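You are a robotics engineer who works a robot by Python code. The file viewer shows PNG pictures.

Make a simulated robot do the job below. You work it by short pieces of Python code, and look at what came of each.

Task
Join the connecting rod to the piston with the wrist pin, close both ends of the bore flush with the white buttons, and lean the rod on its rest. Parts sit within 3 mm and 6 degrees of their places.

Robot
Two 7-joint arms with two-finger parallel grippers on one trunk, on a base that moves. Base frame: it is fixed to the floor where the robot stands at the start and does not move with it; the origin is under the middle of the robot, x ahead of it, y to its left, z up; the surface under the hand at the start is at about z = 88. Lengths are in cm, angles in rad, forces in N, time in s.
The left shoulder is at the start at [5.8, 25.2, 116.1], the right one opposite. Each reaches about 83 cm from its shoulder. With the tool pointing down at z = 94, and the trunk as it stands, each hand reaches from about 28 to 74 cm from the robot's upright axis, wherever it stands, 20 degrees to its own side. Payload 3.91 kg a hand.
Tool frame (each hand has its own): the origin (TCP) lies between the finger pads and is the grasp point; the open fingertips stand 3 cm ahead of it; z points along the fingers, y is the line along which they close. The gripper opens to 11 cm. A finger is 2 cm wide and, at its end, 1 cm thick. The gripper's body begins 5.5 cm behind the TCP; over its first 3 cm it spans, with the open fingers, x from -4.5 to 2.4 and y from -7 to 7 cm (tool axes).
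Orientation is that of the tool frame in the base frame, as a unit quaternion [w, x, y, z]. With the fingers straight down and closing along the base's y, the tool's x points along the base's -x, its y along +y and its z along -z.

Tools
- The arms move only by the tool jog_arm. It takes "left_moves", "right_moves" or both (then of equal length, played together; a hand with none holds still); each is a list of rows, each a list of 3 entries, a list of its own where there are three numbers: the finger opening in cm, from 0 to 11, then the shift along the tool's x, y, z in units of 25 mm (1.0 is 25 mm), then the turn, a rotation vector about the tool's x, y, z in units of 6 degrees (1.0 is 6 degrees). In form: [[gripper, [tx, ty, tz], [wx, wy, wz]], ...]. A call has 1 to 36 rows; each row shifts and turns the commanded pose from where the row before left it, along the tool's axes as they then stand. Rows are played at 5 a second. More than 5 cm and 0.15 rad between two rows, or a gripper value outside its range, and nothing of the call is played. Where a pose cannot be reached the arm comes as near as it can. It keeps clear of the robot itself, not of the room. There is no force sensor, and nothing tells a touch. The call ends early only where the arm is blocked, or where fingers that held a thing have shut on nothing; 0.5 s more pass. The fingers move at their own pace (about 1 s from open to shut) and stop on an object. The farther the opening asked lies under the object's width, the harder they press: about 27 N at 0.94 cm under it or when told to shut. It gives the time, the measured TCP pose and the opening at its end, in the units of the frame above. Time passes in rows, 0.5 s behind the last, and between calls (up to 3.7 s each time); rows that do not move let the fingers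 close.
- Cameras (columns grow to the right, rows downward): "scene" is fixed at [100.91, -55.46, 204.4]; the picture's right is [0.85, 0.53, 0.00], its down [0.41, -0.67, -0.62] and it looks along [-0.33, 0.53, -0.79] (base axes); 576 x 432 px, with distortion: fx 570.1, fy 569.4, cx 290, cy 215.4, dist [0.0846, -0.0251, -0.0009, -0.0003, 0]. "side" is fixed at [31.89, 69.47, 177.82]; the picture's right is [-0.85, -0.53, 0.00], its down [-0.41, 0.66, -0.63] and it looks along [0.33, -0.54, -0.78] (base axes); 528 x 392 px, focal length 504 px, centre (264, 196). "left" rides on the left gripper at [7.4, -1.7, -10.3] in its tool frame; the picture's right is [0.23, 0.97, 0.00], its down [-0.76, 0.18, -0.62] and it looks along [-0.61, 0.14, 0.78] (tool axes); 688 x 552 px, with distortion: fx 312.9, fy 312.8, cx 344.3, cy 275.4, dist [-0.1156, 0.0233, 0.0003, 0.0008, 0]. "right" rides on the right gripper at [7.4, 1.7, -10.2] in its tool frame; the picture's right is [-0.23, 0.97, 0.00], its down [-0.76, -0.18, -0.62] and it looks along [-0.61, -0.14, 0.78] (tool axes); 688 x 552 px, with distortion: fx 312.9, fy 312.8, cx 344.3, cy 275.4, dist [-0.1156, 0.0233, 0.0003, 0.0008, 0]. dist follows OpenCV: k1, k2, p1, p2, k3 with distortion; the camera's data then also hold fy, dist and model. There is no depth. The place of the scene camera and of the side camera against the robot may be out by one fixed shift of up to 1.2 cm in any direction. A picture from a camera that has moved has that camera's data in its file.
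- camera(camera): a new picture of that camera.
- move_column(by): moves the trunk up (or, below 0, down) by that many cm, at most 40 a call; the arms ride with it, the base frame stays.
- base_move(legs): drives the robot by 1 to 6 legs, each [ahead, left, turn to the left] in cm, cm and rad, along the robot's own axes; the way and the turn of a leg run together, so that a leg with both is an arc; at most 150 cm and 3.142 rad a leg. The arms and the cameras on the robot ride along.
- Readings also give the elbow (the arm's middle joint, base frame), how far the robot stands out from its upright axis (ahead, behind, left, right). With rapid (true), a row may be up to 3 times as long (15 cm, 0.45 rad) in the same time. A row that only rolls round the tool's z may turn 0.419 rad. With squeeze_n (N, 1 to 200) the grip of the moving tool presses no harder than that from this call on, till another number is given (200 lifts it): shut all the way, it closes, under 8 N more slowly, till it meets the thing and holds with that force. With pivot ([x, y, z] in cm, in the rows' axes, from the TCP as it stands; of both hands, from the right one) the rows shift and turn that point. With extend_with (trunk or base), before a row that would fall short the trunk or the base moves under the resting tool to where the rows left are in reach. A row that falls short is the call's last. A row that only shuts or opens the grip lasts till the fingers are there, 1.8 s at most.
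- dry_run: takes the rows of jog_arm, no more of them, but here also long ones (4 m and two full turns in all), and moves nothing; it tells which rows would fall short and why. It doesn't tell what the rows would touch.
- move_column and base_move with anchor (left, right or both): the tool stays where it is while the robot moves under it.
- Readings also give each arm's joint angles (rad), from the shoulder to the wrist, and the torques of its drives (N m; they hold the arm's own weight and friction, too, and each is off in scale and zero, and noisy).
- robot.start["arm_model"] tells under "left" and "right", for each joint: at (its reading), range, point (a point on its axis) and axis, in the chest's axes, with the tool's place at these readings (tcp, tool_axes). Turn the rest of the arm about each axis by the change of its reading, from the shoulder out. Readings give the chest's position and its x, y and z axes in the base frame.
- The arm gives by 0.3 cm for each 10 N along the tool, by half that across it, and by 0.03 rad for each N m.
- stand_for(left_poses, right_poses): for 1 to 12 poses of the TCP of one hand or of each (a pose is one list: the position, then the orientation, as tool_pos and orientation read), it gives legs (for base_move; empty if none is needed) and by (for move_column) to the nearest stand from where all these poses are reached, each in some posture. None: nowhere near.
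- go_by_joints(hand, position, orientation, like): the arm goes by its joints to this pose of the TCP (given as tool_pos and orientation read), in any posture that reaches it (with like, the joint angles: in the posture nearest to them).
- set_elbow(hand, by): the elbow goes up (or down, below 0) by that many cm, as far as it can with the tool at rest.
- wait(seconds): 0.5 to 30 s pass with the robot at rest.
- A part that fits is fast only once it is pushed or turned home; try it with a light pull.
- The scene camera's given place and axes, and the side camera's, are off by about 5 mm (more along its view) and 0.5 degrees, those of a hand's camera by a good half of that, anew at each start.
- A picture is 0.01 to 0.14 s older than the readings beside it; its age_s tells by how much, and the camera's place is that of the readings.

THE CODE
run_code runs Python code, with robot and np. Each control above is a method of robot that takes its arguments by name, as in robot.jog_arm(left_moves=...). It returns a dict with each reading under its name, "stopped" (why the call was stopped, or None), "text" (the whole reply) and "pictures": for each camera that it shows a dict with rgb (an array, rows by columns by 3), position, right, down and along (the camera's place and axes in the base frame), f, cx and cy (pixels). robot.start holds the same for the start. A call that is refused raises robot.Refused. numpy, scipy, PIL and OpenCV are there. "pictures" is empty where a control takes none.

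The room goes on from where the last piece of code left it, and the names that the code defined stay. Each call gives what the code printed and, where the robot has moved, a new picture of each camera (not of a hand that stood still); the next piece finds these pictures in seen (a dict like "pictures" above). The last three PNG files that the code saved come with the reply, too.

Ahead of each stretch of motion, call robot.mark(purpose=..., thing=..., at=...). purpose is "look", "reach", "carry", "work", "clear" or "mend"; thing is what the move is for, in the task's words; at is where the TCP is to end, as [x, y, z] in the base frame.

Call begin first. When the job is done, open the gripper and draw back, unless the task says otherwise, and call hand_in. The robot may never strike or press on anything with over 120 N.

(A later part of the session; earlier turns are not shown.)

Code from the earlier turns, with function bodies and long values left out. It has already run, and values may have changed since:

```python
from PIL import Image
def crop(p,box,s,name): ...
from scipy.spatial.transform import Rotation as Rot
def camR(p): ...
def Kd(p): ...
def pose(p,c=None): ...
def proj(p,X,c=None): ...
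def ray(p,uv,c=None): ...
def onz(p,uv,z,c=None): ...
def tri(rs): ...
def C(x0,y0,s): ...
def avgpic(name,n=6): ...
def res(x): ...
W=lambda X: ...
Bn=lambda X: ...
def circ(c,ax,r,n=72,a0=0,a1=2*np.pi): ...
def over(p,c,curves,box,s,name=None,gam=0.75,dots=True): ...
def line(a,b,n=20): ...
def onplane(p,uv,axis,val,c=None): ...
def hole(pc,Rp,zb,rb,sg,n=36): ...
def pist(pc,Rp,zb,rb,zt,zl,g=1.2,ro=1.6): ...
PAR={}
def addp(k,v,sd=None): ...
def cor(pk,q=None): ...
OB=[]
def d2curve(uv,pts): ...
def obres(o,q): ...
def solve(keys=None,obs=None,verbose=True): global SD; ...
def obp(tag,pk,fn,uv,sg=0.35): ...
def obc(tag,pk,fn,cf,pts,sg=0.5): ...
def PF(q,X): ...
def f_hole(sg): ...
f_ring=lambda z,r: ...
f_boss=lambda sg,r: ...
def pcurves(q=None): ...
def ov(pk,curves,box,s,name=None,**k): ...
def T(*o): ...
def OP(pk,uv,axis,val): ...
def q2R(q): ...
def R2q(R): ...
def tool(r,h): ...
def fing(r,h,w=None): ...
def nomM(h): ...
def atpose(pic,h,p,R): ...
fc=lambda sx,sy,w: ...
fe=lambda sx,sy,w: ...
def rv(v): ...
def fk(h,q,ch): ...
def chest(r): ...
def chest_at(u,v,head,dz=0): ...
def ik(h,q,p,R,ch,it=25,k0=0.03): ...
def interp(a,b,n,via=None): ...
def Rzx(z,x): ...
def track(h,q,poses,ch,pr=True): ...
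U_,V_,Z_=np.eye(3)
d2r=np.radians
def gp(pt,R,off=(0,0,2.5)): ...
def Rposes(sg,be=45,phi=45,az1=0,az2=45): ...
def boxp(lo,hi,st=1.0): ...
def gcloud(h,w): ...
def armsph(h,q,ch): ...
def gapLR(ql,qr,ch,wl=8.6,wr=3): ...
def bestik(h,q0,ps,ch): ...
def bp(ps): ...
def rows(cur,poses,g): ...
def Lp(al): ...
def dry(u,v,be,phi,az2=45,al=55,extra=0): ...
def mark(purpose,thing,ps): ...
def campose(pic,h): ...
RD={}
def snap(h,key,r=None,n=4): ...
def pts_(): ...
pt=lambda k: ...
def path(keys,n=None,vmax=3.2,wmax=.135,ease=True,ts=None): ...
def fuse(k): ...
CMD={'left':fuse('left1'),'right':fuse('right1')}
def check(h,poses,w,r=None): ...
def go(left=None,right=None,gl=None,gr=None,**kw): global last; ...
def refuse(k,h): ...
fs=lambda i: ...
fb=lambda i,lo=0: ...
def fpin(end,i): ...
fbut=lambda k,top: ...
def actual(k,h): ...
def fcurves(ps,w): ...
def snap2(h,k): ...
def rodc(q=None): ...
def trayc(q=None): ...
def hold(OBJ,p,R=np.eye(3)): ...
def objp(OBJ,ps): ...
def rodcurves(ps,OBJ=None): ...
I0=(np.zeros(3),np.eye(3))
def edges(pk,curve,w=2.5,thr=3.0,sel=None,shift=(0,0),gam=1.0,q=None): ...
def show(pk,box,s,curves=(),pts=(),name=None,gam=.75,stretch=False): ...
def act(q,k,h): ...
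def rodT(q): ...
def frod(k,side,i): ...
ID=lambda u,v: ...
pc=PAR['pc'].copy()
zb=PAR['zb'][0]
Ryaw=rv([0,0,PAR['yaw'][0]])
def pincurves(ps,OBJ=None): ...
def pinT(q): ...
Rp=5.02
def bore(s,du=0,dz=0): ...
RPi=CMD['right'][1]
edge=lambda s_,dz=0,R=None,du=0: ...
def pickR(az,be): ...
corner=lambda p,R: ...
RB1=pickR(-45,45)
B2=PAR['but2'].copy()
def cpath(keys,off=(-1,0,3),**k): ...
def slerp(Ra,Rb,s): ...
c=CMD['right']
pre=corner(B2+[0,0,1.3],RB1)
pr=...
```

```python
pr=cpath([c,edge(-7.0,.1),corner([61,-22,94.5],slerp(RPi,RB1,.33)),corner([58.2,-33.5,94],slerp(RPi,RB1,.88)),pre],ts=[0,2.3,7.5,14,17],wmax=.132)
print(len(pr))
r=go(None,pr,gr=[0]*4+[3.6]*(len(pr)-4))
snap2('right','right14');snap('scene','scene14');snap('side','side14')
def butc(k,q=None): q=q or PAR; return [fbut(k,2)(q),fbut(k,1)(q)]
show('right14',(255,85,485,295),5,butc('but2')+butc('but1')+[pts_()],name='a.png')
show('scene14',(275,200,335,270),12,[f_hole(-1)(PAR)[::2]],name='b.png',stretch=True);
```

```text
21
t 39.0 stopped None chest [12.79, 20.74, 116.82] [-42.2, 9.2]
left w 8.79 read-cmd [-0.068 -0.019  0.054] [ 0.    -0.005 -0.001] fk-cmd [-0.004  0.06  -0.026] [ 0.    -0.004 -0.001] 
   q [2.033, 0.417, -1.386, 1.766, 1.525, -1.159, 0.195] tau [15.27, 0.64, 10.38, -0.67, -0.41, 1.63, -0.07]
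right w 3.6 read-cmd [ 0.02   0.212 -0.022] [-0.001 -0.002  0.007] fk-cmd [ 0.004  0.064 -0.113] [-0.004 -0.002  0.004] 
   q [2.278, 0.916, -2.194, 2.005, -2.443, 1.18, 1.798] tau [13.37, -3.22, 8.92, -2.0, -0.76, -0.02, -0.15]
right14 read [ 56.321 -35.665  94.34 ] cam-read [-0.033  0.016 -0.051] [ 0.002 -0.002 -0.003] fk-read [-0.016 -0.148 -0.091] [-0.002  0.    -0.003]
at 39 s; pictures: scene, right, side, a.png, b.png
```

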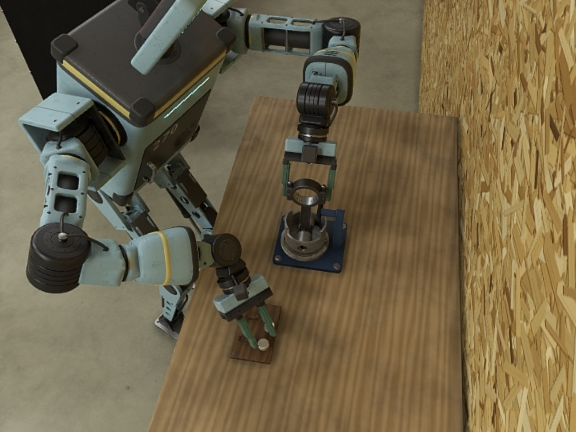

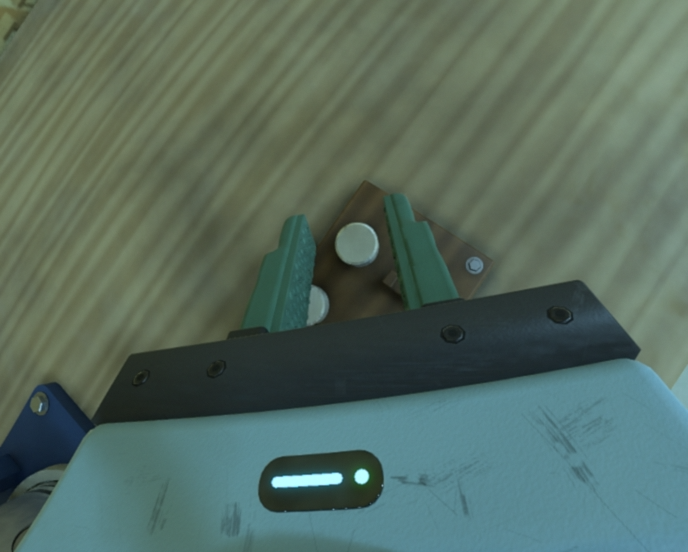

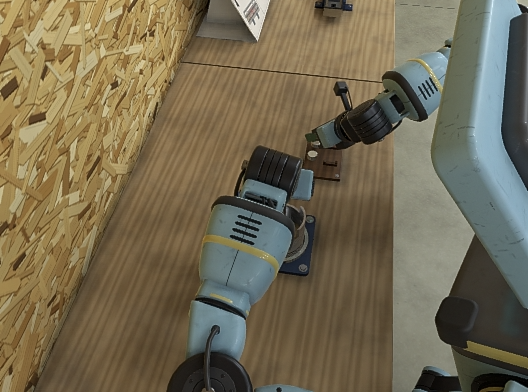

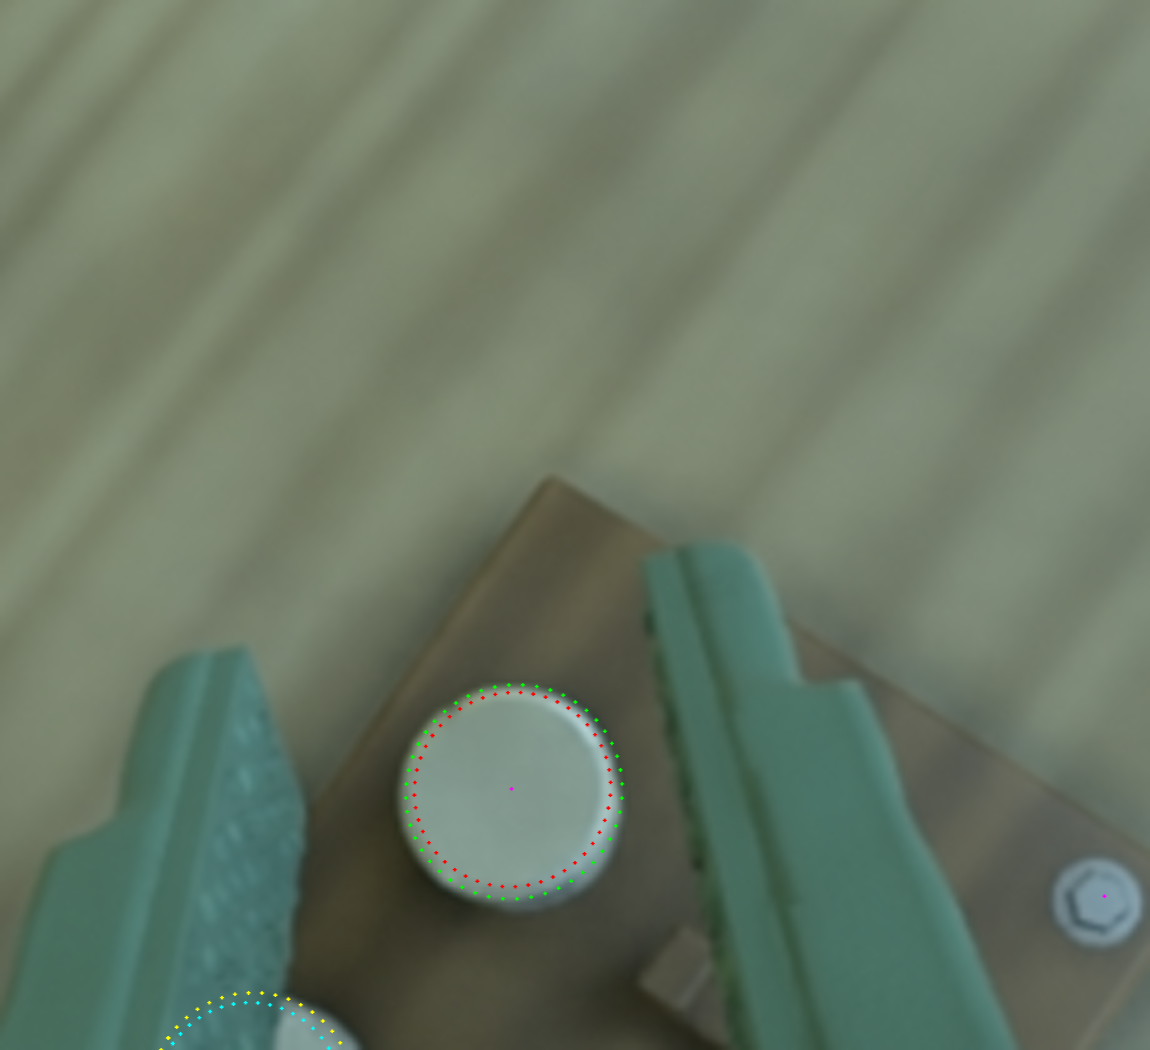

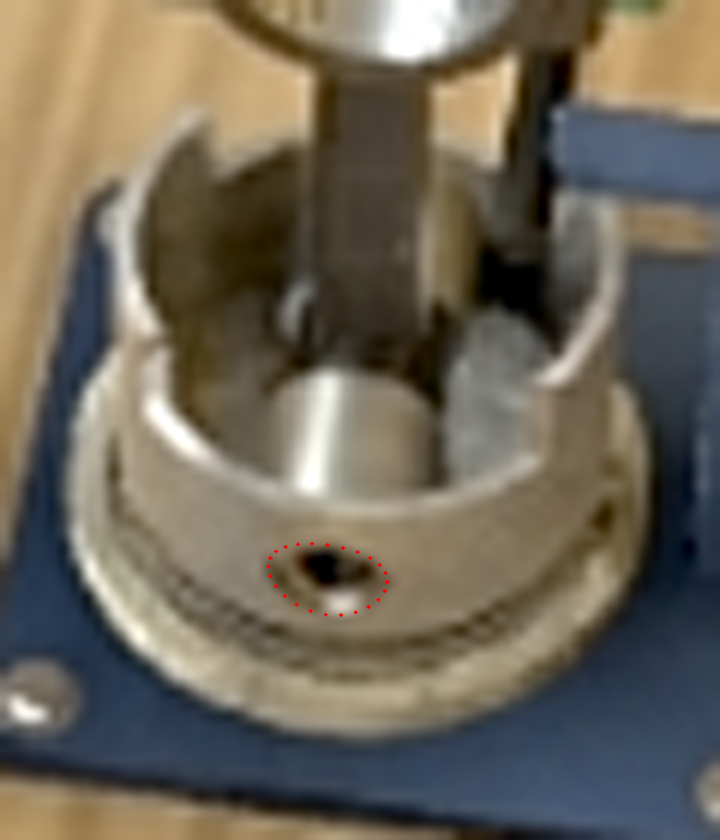

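```python
n0=len(OB); H_=C(255,85,5)
e=edges('right14',fbut('but2',1)(PAR),sel=lambda p:p[1]<244 or p[0]<342,shift=(-1,0))
obc('b2','right14',fbut('but2',1),ID,e,.7); obp('t_nm','right14',pt('t_nm'),H_(1097,901),.6)
e1=edges('right14',fbut('but1',1)(PAR),sel=lambda p:p[0]>313 and p[1]<296,shift=(-1,0)); obc('b1','right14',fbut('but1',1),ID,e1,.7)
obp('b_fm','right14',pt('b_fm'),(39.5,403),1.5)
solve(['n_right14'],OB[n0:]); print([obres(o,PAR).round(1) for o in OB[n0:]])
a=act(PAR,'right14','right'); print(a[0]-CMD['right'][0],Rot.from_matrix(a[1]@CMD['right'][1].T).as_rotvec(),a[0]+a[1]@[-1,0,3]-B2)
CMD['right']=a
pr=[corner(B2+[0,0,d],RB1) for d in (.9,.3,-.25,-.55)]
r=go(None,pr)
snap2('right','right15');snap('scene','scene15');snap('side','side15')
ps=RD['right15']['pose']
show('right15',(265,170,495,320),5,butc('but2')+butc('but1')+[pts_()],name='a.png')
show('scene15',(235,315,290,365),16,fcurves(ps,3.7)+[fbut('but2',2)(PAR)[::2]],name='b.png');
```

```text
rms 0.6491727510659713
n_right14 [ 0.05  -0.016 -0.128  0.     0.     0.   ] +- [0.032 0.034 0.054 0.002 0.002 0.002]
[array([ 0. ,  0.1,  0. ,  0.1,  0. ,  0.3,  0.2,  0.2,  0.2,  0.2,  0.3,  0.5, -0. , -0.3, -0.1, -0.1, -0.2, -0. ,  0. , -0. ,  0. , -0.1, -0. ,
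       -0.1, -0.1,  0.1,  0.1, -0.1, -0.6,  0.1,  0.2,  0. ]), array([-0.3, -0.6]), array([2.2, 1.5, 0.5, 0.4]), array([-0.9,  0.2])]
[-0.05   0.126  0.05 ] [-0.001 -0.002  0.006] [-0.038  0.128  1.354]
t 40.3 stopped None chest [12.79, 20.74, 116.82] [-42.2, 9.2]
left w 8.79 read-cmd [-0.068 -0.019  0.054] [ 0.    -0.005 -0.001] fk-cmd [-0.004  0.06  -0.026] [ 0.    -0.004 -0.001] 
   q [2.033, 0.417, -1.386, 1.766, 1.525, -1.159, 0.195] tau [15.3, 0.39, 10.23, -0.7, -0.47, 1.61, -0.08]
right w 3.6 read-cmd [ 0.08   0.015 -0.042] [-0.002  0.004  0.001] fk-cmd [ 0.081 -0.075 -0.182] [-0.004  0.004 -0.003] 
   q [2.229, 0.902, -2.194, 1.979, -2.478, 1.171, 1.824] tau [13.4, -2.92, 8.7, -1.74, -0.66, -0.04, -0.14]
right15 read [ 56.381 -35.862  92.47 ] cam-read [ 0.083  0.157 -0.026] [ 0.002 -0.002 -0.003] fk-read [ 0.001 -0.089 -0.14 ] [-0.002 -0.    -0.004]
at 40 s; pictures: scene, right, side, a.png, b.png
```

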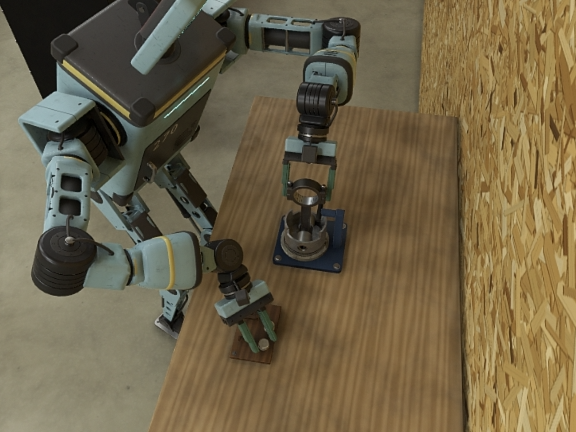

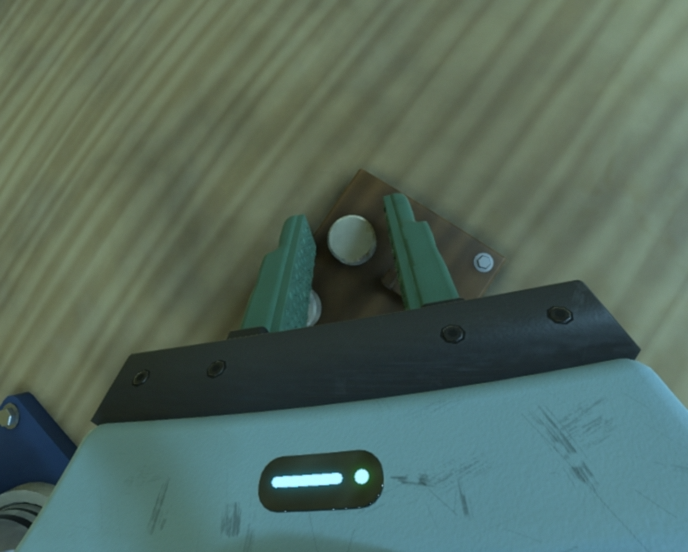

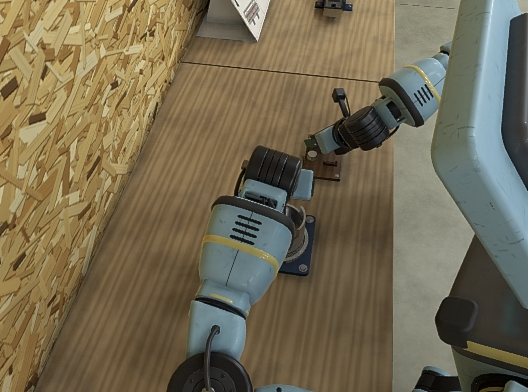

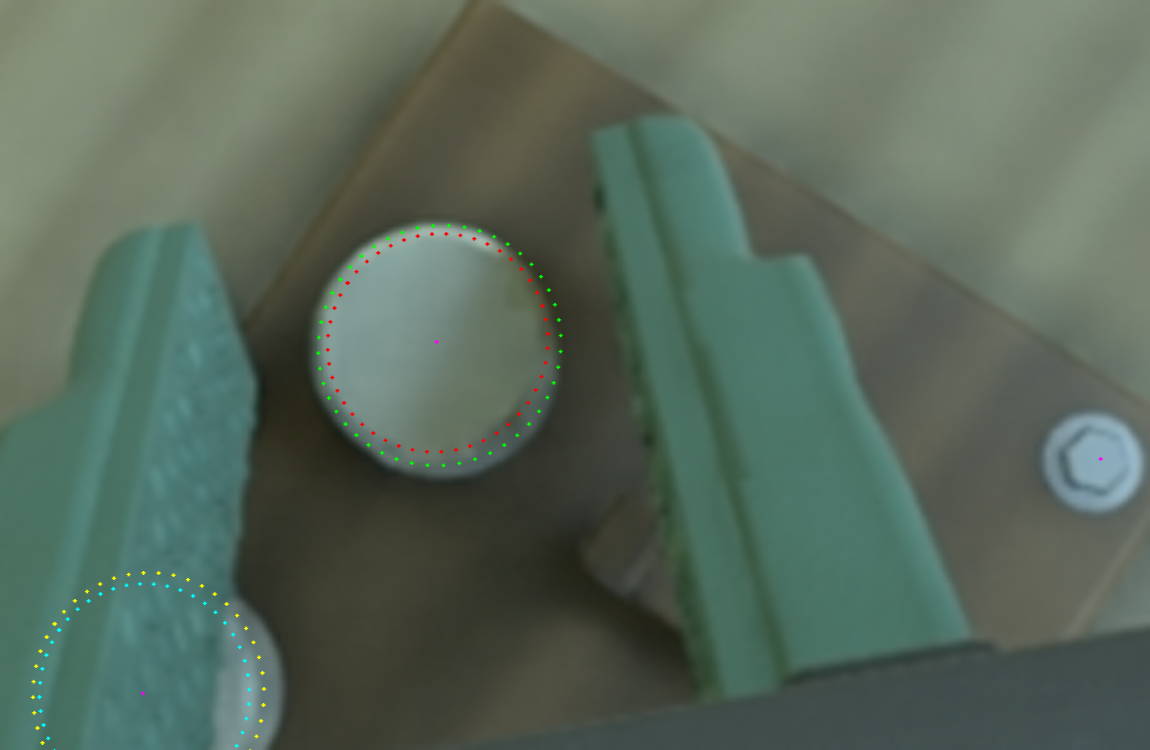

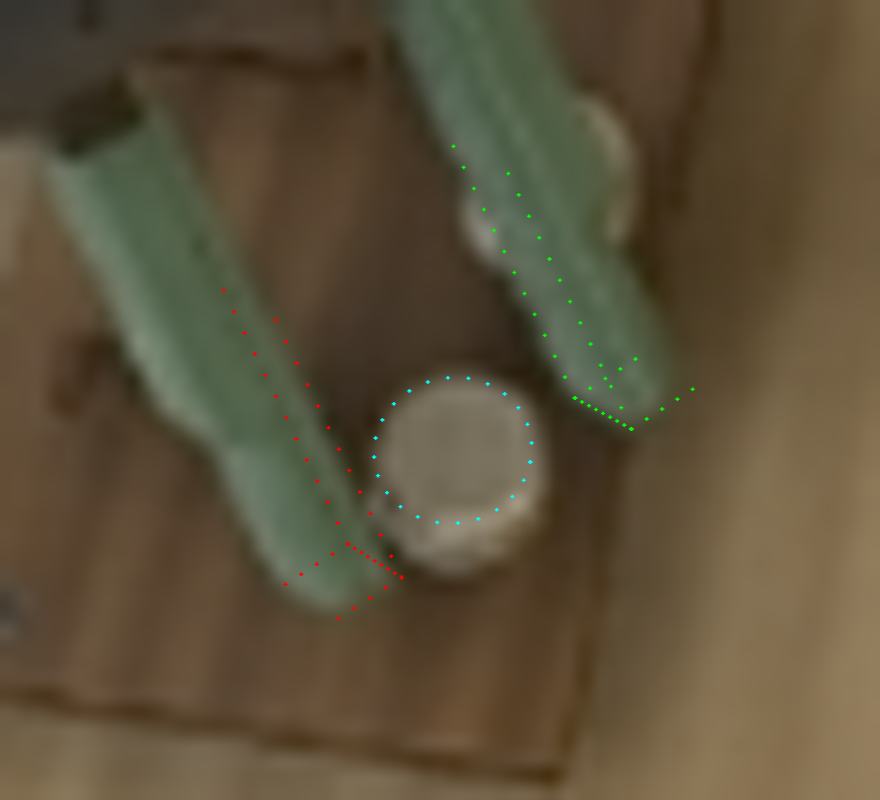

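```python
n0=len(OB); H_=C(265,170,5)
e=edges('right15',fbut('but2',1)(PAR),sel=lambda p:p[1]<228 or p[0]<336,shift=(-1,0))
obc('b2','right15',fbut('but2',1),ID,e,.7); obp('t_nm','right15',pt('t_nm'),H_(1093,462),.6)
e=edges('right15',fbut('but2',0)(PAR),sel=lambda p:p[1]>250 and p[0]>345,shift=(-1,0),w=1.5);obc('b2','right15',fbut('but2',0),ID,e,.7)
solve(['n_right15'],OB[n0:]); print([obres(o,PAR).round(1) for o in OB[n0:]])
a=act(PAR,'right15','right'); print(a[0]-CMD['right'][0],Rot.from_matrix(a[1]@CMD['right'][1].T).as_rotvec(),a[0]+a[1]@[-1,0,3]-B2)
def butobj(a,top):
    y=a[1].T@(-Z_); x=np.array([0,-1.,0]); x=x-y*(x@y); x/=np.linalg.norm(x)
    return a[1].T@(top-a[0]),np.stack([x,y,np.cross(x,y)],1)   # origin: outer face centre, y: inward axis
BUT=butobj(a,B2); print(BUT)
r=go(None,[CMD['right']],gr=0)
snap2('right','right16')
def butcurves(ps,OBJ=None):
    p,R=objp(OBJ or BUT,ps); b=PAR['br']
    return [c@R.T+p for c in [circ([0,0,0],V_,b[0]-b[2],49),circ([0,b[2],0],V_,b[0],49),circ([0,b[1]-b[2],0],V_,b[0],49)]]
a_=show('right15T',(310,195,395,285),7,butcurves(I0)[1:]);b_=show('right16T',(310,195,395,285),7,butcurves(I0)[1:])
Image.fromarray(np.hstack([a_,b_])).save('a.png')
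```

```text
rms 0.6763959876349115
n_right15 [ 0.046  0.01  -0.089  0.    -0.     0.001] +- [0.031 0.031 0.049 0.002 0.002 0.002]
[array([-0.1,  0.1, -0.3, -0.7, -1.1, -1.2, -1.1,  0.3,  0.4, -1.9,  0.3,  0.3, -0.6, -0.5, -0.5, -0.3, -0.2, -0.1,  0. , -0. ,  0.1,  0.1,  0.1,
        0.1,  0. ,  0.1,  0.1,  0. , -0.1]), array([-0.4, -0.8]), array([-0. ,  0. , -0.1, -0.1,  0. , -0.2, -0.3, -0.3, -0.3, -0.3, -0.3, -0.4, -0.5])]
[ 0.044  0.018 -0.019] [-0.002  0.004 -0.001] [ 0.033  0.011 -0.57 ]
(array([-0.608,  0.033,  2.586]), array([[ 0.003, -0.706, -0.708],
       [-1.   , -0.004, -0.   ],
       [-0.003,  0.708, -0.706]]))
t 40.9 stopped None chest [12.79, 20.74, 116.82] [-42.2, 9.2]
left w 8.79 read-cmd [-0.068 -0.019  0.054] [ 0.    -0.005 -0.001] fk-cmd [-0.004  0.06  -0.027] [ 0.    -0.004 -0.001] 
   q [2.033, 0.417, -1.386, 1.766, 1.525, -1.159, 0.195] tau [15.27, 0.64, 10.25, -0.67, -0.45, 1.56, -0.06]
right w 2.19 read-cmd [ 0.102 -0.091 -0.032] [-0.002  0.004  0.001] fk-cmd [ 0.14  -0.106 -0.032] [-0.004  0.002 -0.001] 
   q [2.231, 0.904, -2.192, 1.979, -2.477, 1.169, 1.82] tau [13.08, -2.42, 8.68, -1.11, -0.81, 0.03, -0.09]
right16 read [ 56.403 -35.968  92.48 ] cam-read [0.056 0.145 0.075] [ 0.    -0.002 -0.003] fk-read [ 0.038 -0.015 -0.001] [-0.002 -0.002 -0.002]
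at 41 s; pictures: scene, right, side, a.png
```

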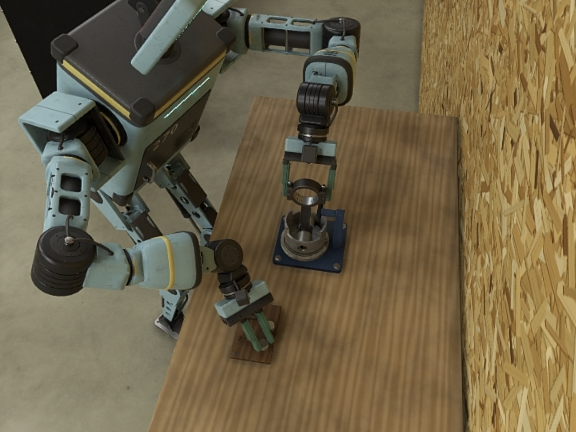

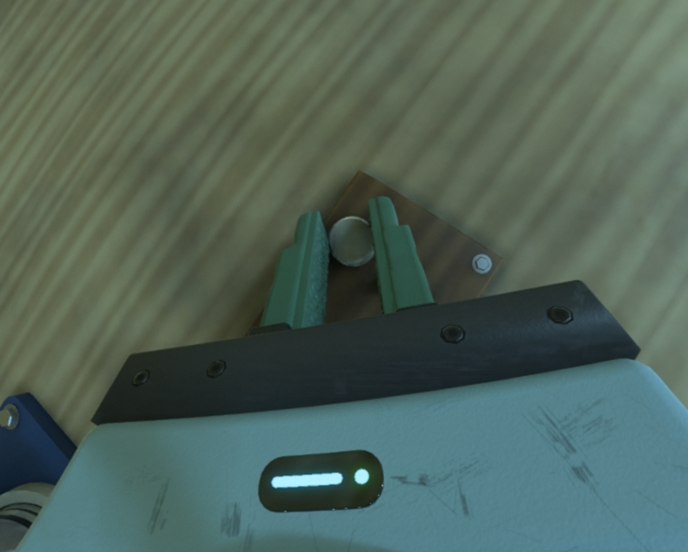

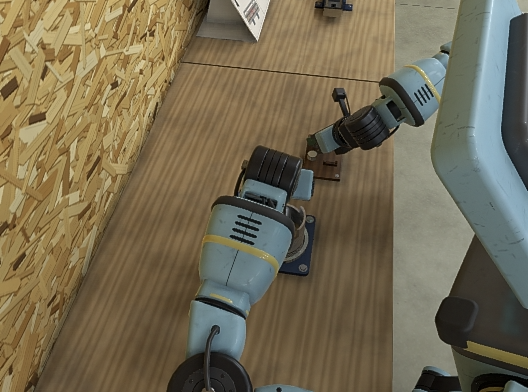

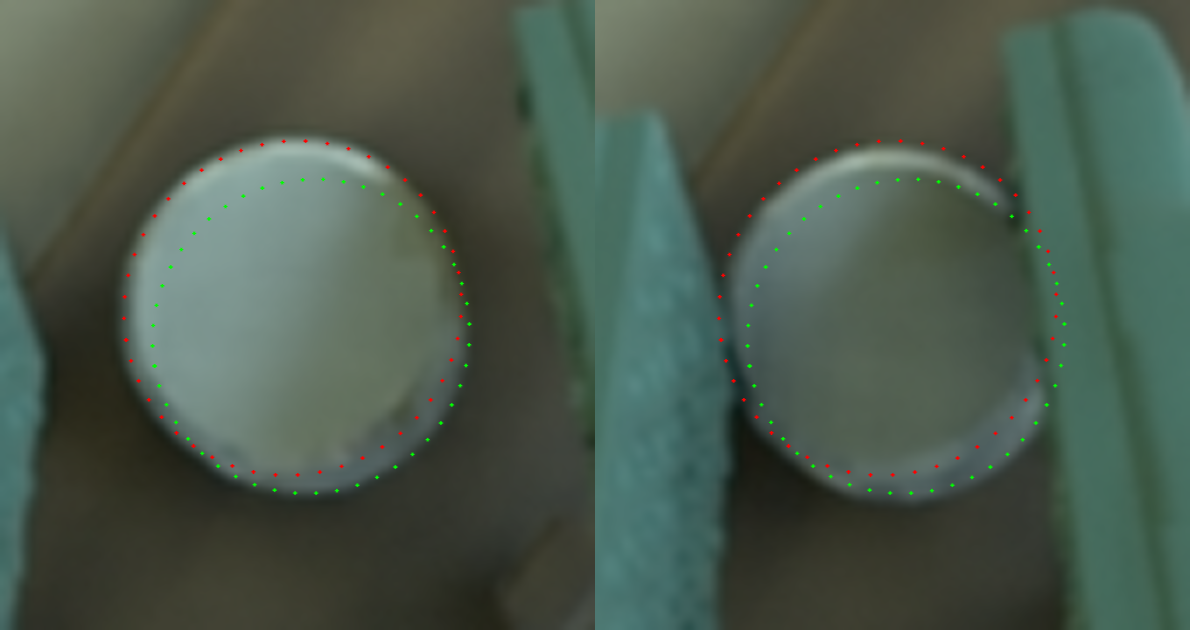

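```python
c=CMD['right']; Bw=hold(BUT,bore(-Rp-4.3,-.2,-1.3),Ryaw); Ra,Rb=c[1],Bw[1]
pr=cpath([c,(c[0]+[0,0,2.2],Ra),corner([58.6,-32.5,94],slerp(Ra,Rb,.22)),corner([61,-22.5,93],slerp(Ra,Rb,.8)),Bw],ts=[0,2.6,6.5,13.5,17.5],wmax=.132)
print(len(pr)); check('right',pr,2.2); print(np.round([p+R@[-1,0,3] for p,R in pr[:6]],2))
t=robot.dry_run(right_moves=rows(c,pr,0))['text']; print(t)
if 'every row' in t:
    mark('carry','white button',hold(BUT,bore(-Rp-.5),Ryaw))
    r=go(None,pr,gr=0)
    snap2('right','right17');snap('scene','scene17');snap('side','side17')
    ps=RD['right17']['pose']
    show('right17',(170,120,480,320),4,[f_hole(-1)(PAR),f_ring('zl','Rp')(PAR),pts_()],name='a.png',stretch=True)
    show('right17',(315,205,395,300),11,name='b.png',stretch=True)
    show('scene17',(275,230,325,285),14,butcurves(ps)[1:],name='c.png',stretch=True);
```

```text
21
right umax 67.8 zmin 90.0 jmarg 0.38 fixture 3.8 [ 1.77  0.62 -1.46  1.21 -0.95  1.37  1.64]
[[ 57.3  -36.88  90.03]
 [ 57.3  -36.88  90.69]
 [ 57.3  -36.88  91.44]
 [ 57.31 -36.83  92.08]
 [ 57.5  -36.22  92.74]
 [ 57.85 -35.1   93.36]]
every row is in reach
t 45.5 stopped None chest [12.93, 20.74, 116.86] [-42.2, 9.2]
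left w 8.79 read-cmd [-0.068 -0.019  0.054] [ 0.    -0.005 -0.001] fk-cmd [ 0.029 -0.007  0.202] [-0.002 -0.004 -0.002] 
   q [2.037, 0.417, -1.384, 1.768, 1.527, -1.159, 0.197] tau [15.21, 0.77, 10.18, -0.68, -0.52, 1.61, -0.06]
right w 2.19 read-cmd [ 0.08   0.039 -0.001] [-0.002  0.006 -0.007] fk-cmd [ 0.159 -0.009 -0.027] [-0.     0.007 -0.004] 
   q [1.906, 0.618, -1.714, 1.21, -0.763, 1.283, 1.569] tau [18.28, 0.09, 8.91, -0.69, 0.5, -0.14, -0.05]
right17 read [ 61.99  -19.124  93.13 ] cam-read [0.042 0.07  0.028] [0.003 0.002 0.   ] fk-read [ 0.079 -0.048 -0.026] [0.002 0.002 0.003]
at 46 s; pictures: scene, right, side, a.png, b.png, c.png
```

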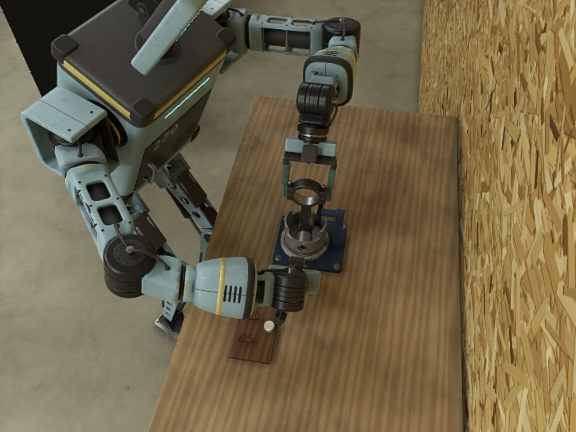

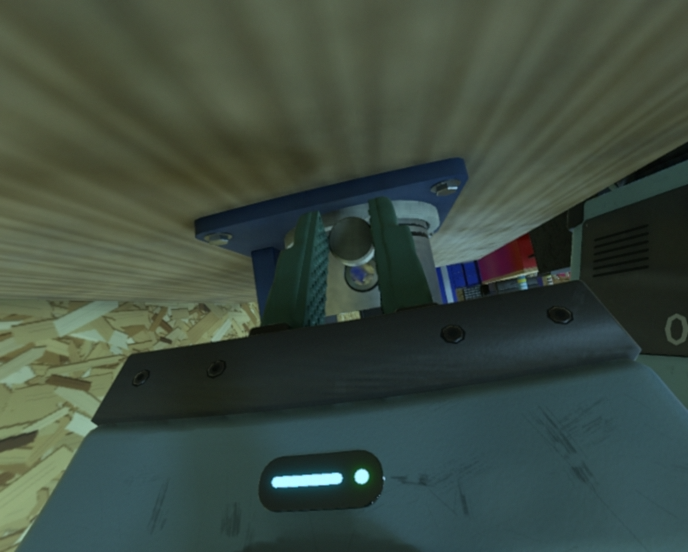

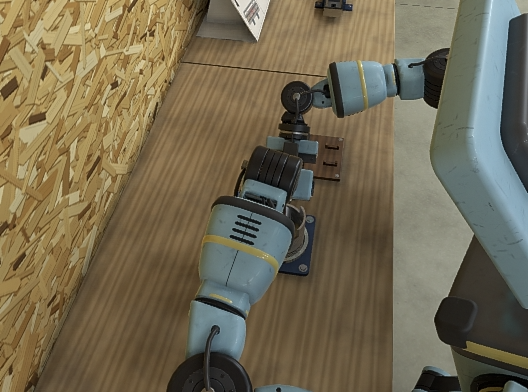

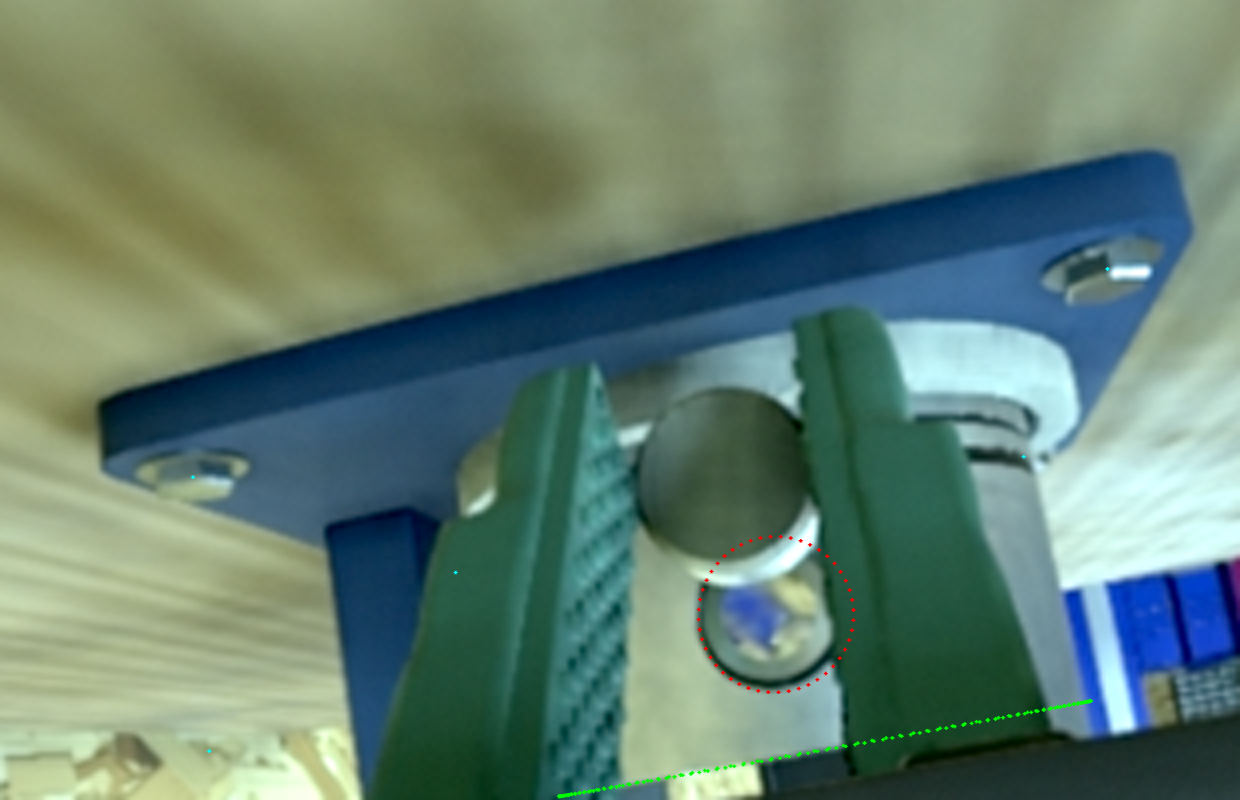

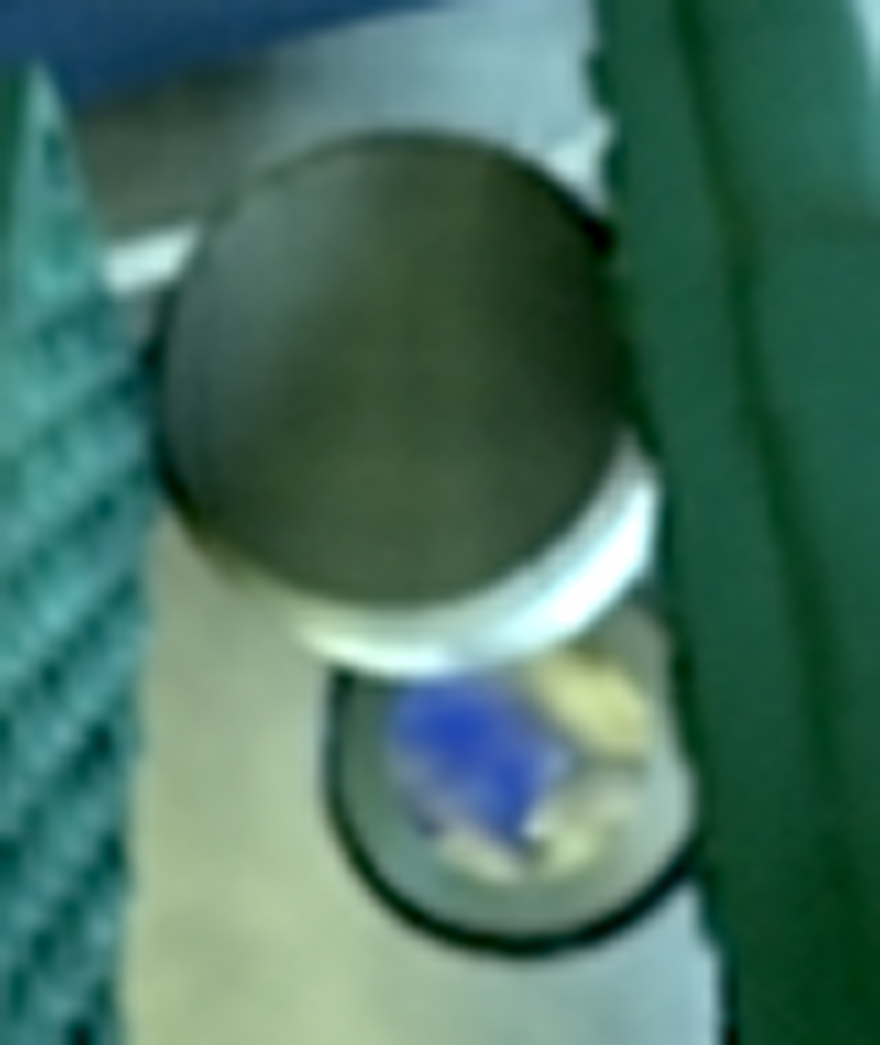

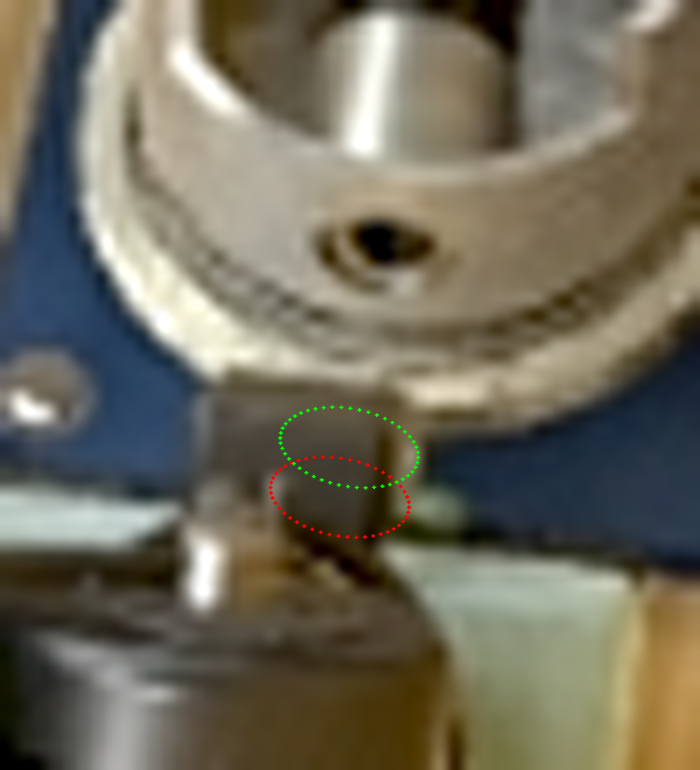

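```python
n0=len(OB); H_=C(170,120,4); J_=C(315,205,11)
obp('b_fm','right17',pt('b_fm'),H_(193,476),.5);obp('b_nm','right17',pt('b_nm'),H_(1104,269),.5)
e=edges('right17',f_hole(-1)(PAR),sel=lambda p:p[1]>270 and p[0]<377,w=1.3,shift=(0,-.5)); print(len(e))
obc('hole-','right17',f_hole(-1),J_,[(324,720),(325,800),(362,880),(430,938),(520,962),(610,940),(680,885)],.35)
obc('low','right17',f_ring('zl','Rp'),H_,[(775,757),(835,747)],.5)
solve(['n_right17'],OB[n0:]); print([obres(o,PAR).round(1) for o in OB[n0:]])
def fitbut(pk,o0,obs):
    addp('buth',np.zeros(6),[.2,.05,.2,.01,.001,.003])
    bt=lambda q:(o0[0]+o0[1]@q['buth'][:3],o0[1]@rv(q['buth'][3:]))
    tmp=[('b',pk,(lambda q,i=i:butcurves(I0,bt(q))[i]),np.array(p),.5,'c') for i,p in obs]
    solve(['buth'],tmp); print([obres(o,PAR).round(1) for o in tmp]); return bt(PAR)
PAR['br'][0]=1.17
BUT0=BUT
BUT=fitbut('right17T',BUT0,[(1,[J_(*p) for p in [(200,232),(300,155),(400,128),(500,145),(580,205),(160,490),(195,545)]]),(0,[J_(*p) for p in [(300,582),(400,605),(500,575),(570,515),(612,440)]]),(2,[J_(*p) for p in [(330,662),(420,680),(510,668),(590,622),(645,560)]])])
a=act(PAR,'right17','right'); o=objp(BUT,a); print(a[0]-CMD['right'][0],'button',Ryaw.T@(o[0]-[*pc,zb]),Rot.from_matrix(o[1]).as_rotvec(),'corner',BUT[1].T@(np.array([-1,0,3])-BUT[0]))
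CMD['right']=a
pr=path([a,hold(BUT,bore(-Rp-2.7,0,-.2),Ryaw),hold(BUT,bore(-Rp-1.55),Ryaw)],n=6,ts=[0,3.5,6])
r=go(None,pr)
snap2('right','right18')
show('right18',(140,70,500,320),3,[f_hole(-1)(PAR),f_ring('zl','Rp')(PAR),pts_()],name='a.png',stretch=True)
show('right18',(315,205,395,300),11,name='b.png',stretch=True);
```

```text
20
rms 0.6069601276404318
n_right17 [ 0.03   0.038 -0.079 -0.    -0.     0.   ] +- [0.037 0.034 0.047 0.002 0.002 0.002]
[array([-0.1, -0.2]), array([-0.2, -0.3]), array([-0.2, -0. ,  0. ,  0. ,  0.1, -0.3, -0.8]), array([0.1, 0.3])]
rms 1.134950738149275
buth [ 0.03   0.037  0.026  0.046 -0.     0.   ] +- [0.014 0.05  0.017 0.02  0.001 0.003]
[array([ 0.3,  0.3, -0. ,  0.1,  0.9,  0.1,  0.3]), array([0.9, 0.4, 0.5, 0.7, 0.8]), array([-0.1, -0.1, -0.4, -0.4, -0.6])]
[ 0.085 -0.023  0.049] button [-0.082 -9.307 -1.226] [0.046 0.007 0.002] corner [ 0.001  0.531 -0.066]
t 47.1 stopped None chest [12.93, 20.75, 116.86] [-42.2, 9.2]
left w 8.79 read-cmd [-0.068 -0.019  0.054] [ 0.    -0.005 -0.001] fk-cmd [0.019 0.008 0.112] [-0.002 -0.002 -0.002] 
   q [2.035, 0.417, -1.384, 1.768, 1.527, -1.159, 0.197] tau [15.52, 0.63, 10.38, -0.85, -0.3, 1.42, -0.07]
right w 2.19 read-cmd [-0.073 -0.054 -0.12 ] [-0.001 -0.     0.003] fk-cmd [ 0.121 -0.053 -0.152] [-0.001  0.001  0.006] 
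   q [1.951, 0.602, -1.731, 1.3, -0.806, 1.23, 1.663] tau [17.32, -1.11, 8.94, -1.38, 0.59, -0.08, -0.14]
right18 read [ 61.986 -16.437  94.39 ] cam-read [-0.007  0.188  0.075] [0.001 0.002 0.001] fk-read [ 0.194  0.001 -0.033] [-0.     0.001  0.002]
at 47 s; pictures: scene, right, side, a.png, b.png
```

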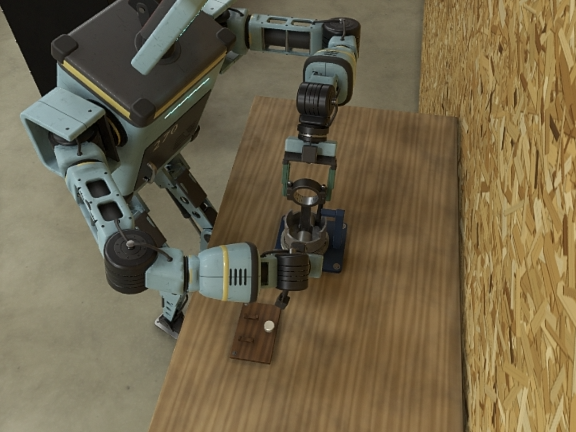

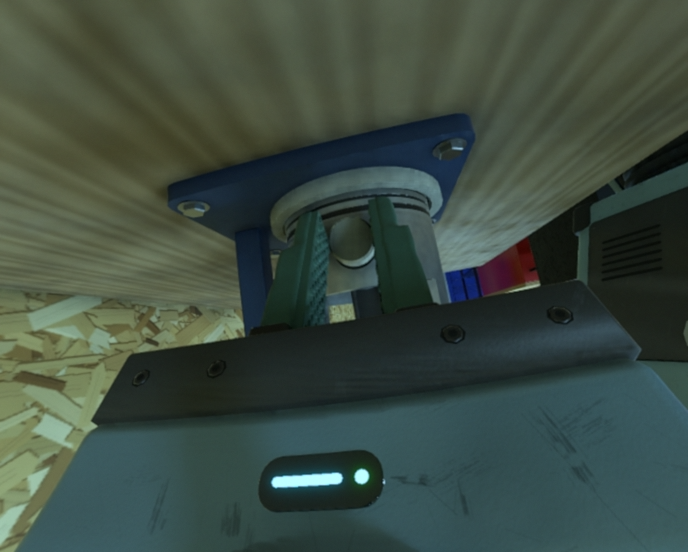

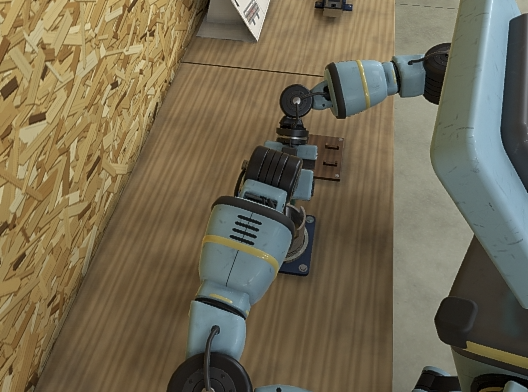

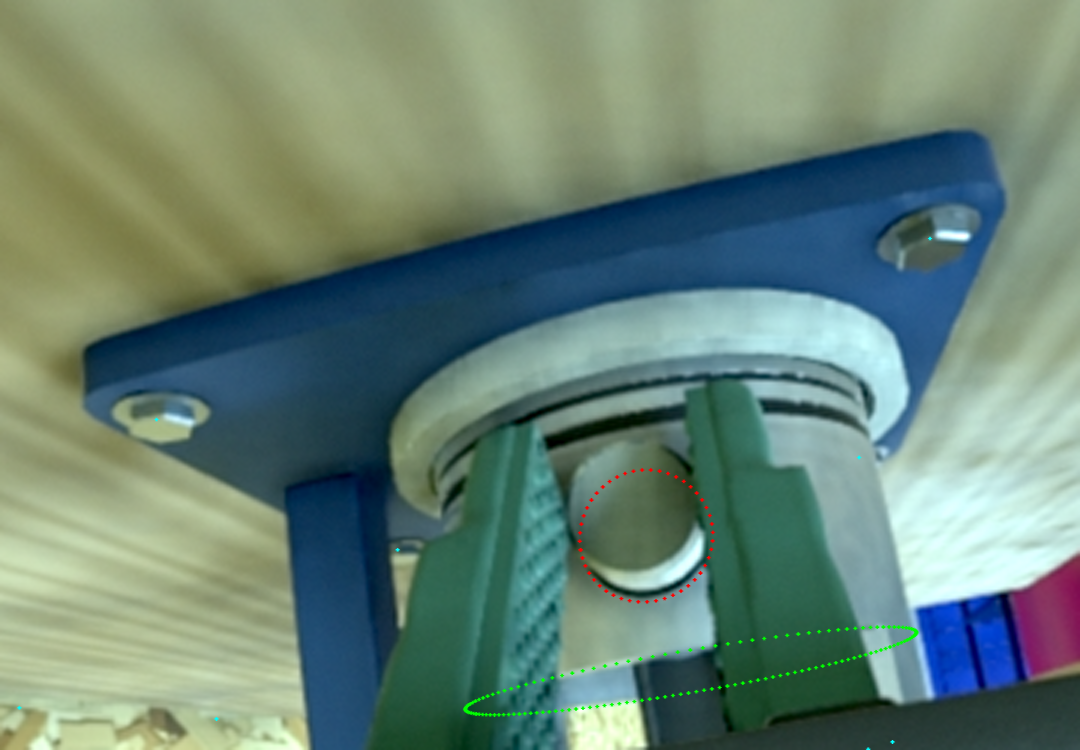

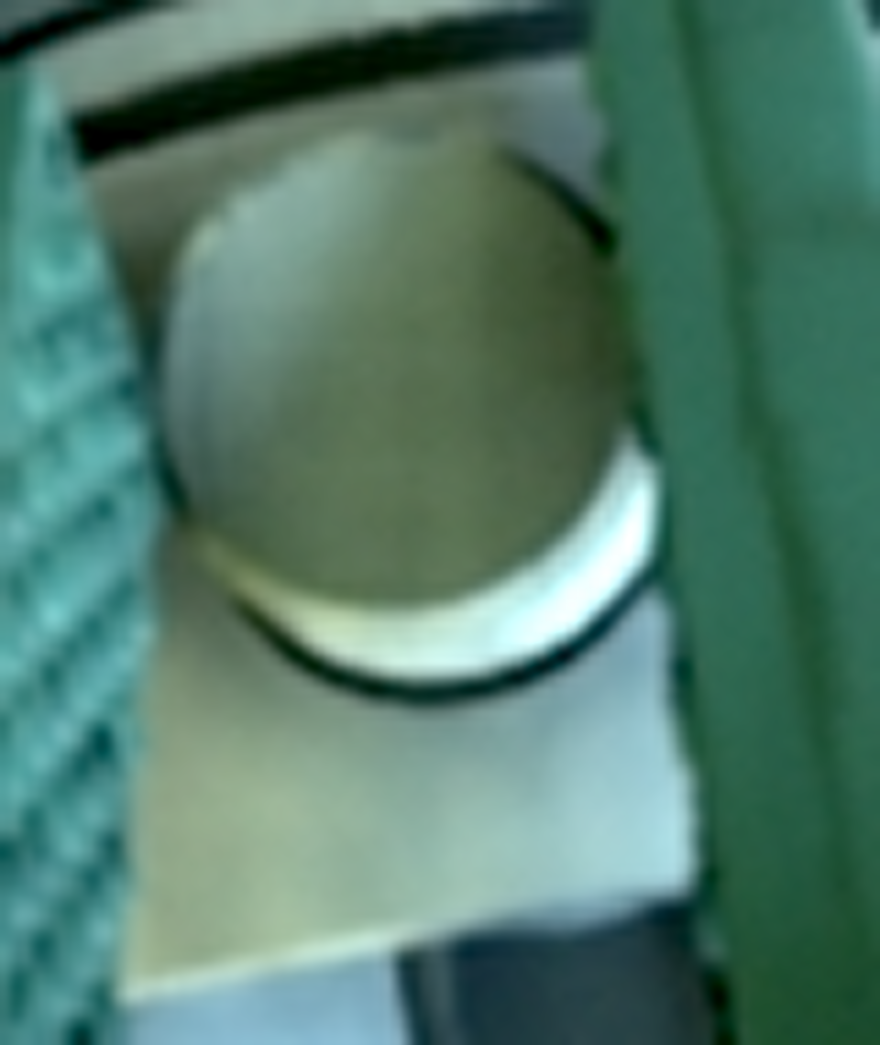

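```python
n0=len(OB); H_=C(140,70,3)
obp('b_fm','right18',pt('b_fm'),H_(160,415),.6);obp('b_nm','right18',pt('b_nm'),H_(929,236),.6)
obc('hole-','right18',f_hole(-1),J_,[(245,625),(300,675),(360,698),(430,706),(510,694),(590,650),(645,595)],.35)
obc('low','right18',f_ring('zl','Rp'),J_,[(160,995),(300,968),(450,938),(600,912)],.5)
solve(['n_right18'],OB[n0:]); print([obres(o,PAR).round(1) for o in OB[n0:]])
def fitbut(pk,o0,obs,tilt=.002):
    addp('buth',np.zeros(6),[.2,.03,.2,tilt,.001,.002])
    bt=lambda q:(o0[0]+o0[1]@q['buth'][:3],o0[1]@rv(q['buth'][3:]))
    tmp=[('b',pk,(lambda q,i=i:butcurves(I0,bt(q))[i]),np.array(p),.5,'c') for i,p in obs]
    solve(['buth'],tmp); print([obres(o,PAR).round(1) for o in tmp]); return bt(PAR)
BUT=fitbut('right17T',BUT0,[(1,[J_(*p) for p in [(200,228),(300,150),(400,125),(500,143),(580,200),(160,490),(195,545)]]),(2,[J_(*p) for p in [(330,660),(420,678),(510,666),(590,620),(645,558)]])])
a=act(PAR,'right18','right'); o=objp(BUT,a); print(a[0]-CMD['right'][0],'button',Ryaw.T@(o[0]-[*pc,zb]),'front',Ryaw.T@(o[0]+o[1]@[0,1.25,0]-[*pc,zb]),Rot.from_matrix(o[1]).as_rotvec(),'corner',BUT[1].T@(np.array([-1,0,3])-BUT[0]))
```

```text
rms 1.6560213789649127
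n_right18 [ 0.013  0.038 -0.013  0.     0.     0.001] +- [0.033 0.032 0.047 0.002 0.002 0.002]
[array([-1.2,  0.6]), array([0.1, 0. ]), array([ 0.1,  0. , -0.3, -0.5, -0.4, -0.5, -0.2]), array([-1.8, -2.1, -2. , -2.1])]
rms 0.4543084390584149
buth [ 0.011 -0.008  0.073  0.    -0.     0.   ] +- [0.014 0.029 0.012 0.002 0.001 0.002]
[array([-0.3, -0.3, -0.4, -0.1,  0.6,  0. ,  0.4]), array([-0.3, -0.1, -0.3, -0.2, -0.3])]
[-0.012  0.003 -0.062] button [-0.04  -6.61  -0.015] front [-0.045 -5.362 -0.073] [-0.047 -0.     0.011] corner [ 0.02   0.578 -0.088]
at 47 s; pictures: none, as the robot has not moved
```

```python
OB.pop(); solve(['n_right18'],OB[n0:]); print([obres(o,PAR).round(1) for o in OB[n0:]])
a=act(PAR,'right18','right'); o=objp(BUT,a); print('front',Ryaw.T@(o[0]+o[1]@[0,1.25,0]-[*pc,zb]))
CMD['right']=a
pr=[hold(BUT,bore(-Rp-1.25+d),Ryaw) for d in (-.28,-.15,0,.15,.35,.55,.72)]
mark('work','white button',pr[-1])
r=go(None,pr)
snap2('right','right19')
show('right19',(140,60,500,320),3,[f_hole(-1)(PAR),f_ring('zl','Rp')(PAR),pts_()],name='a.png',stretch=True)
show('right19',(315,205,395,300),11,name='b.png',stretch=True);
```

```text
rms 0.508474570228421
n_right18 [ 0.017  0.053 -0.052  0.     0.     0.001] +- [0.033 0.032 0.048 0.002 0.002 0.002]
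[array([-1. ,  0.3]), array([-0.2,  0. ]), array([ 0.2,  0.3, -0. , -0.2, -0.1, -0.1,  0.1])]
front [-0.05  -5.395 -0.049]
t 48.8 stopped None chest [12.93, 20.74, 116.86] [-42.2, 9.2]
left w 8.79 read-cmd [-0.077 -0.016  0.054] [ 0.002 -0.002 -0.003] fk-cmd [0.079 0.024 0.181] [-0.    -0.003 -0.002] 
   q [2.037, 0.417, -1.384, 1.766, 1.529, -1.161, 0.195] tau [15.31, 0.27, 10.31, -0.91, -0.51, 1.63, -0.09]
right w 2.19 read-cmd [ 0.059 -0.054 -0.109] [-0.002 -0.001 -0.005] fk-cmd [ 0.149 -0.072 -0.014] [-0.002 -0.002 -0.005] 
   q [1.929, 0.602, -1.712, 1.309, -0.782, 1.21, 1.662] tau [17.24, -1.33, 9.05, -0.69, 0.63, -0.17, -0.08]
right19 read [ 62.131 -15.439  94.25 ] cam-read [-0.05   0.084  0.164] [ 0.001  0.002 -0.001] fk-read [ 0.09  -0.018  0.094] [ 0.    -0.001  0.   ]
at 49 s; pictures: scene, right, side, a.png, b.png
```

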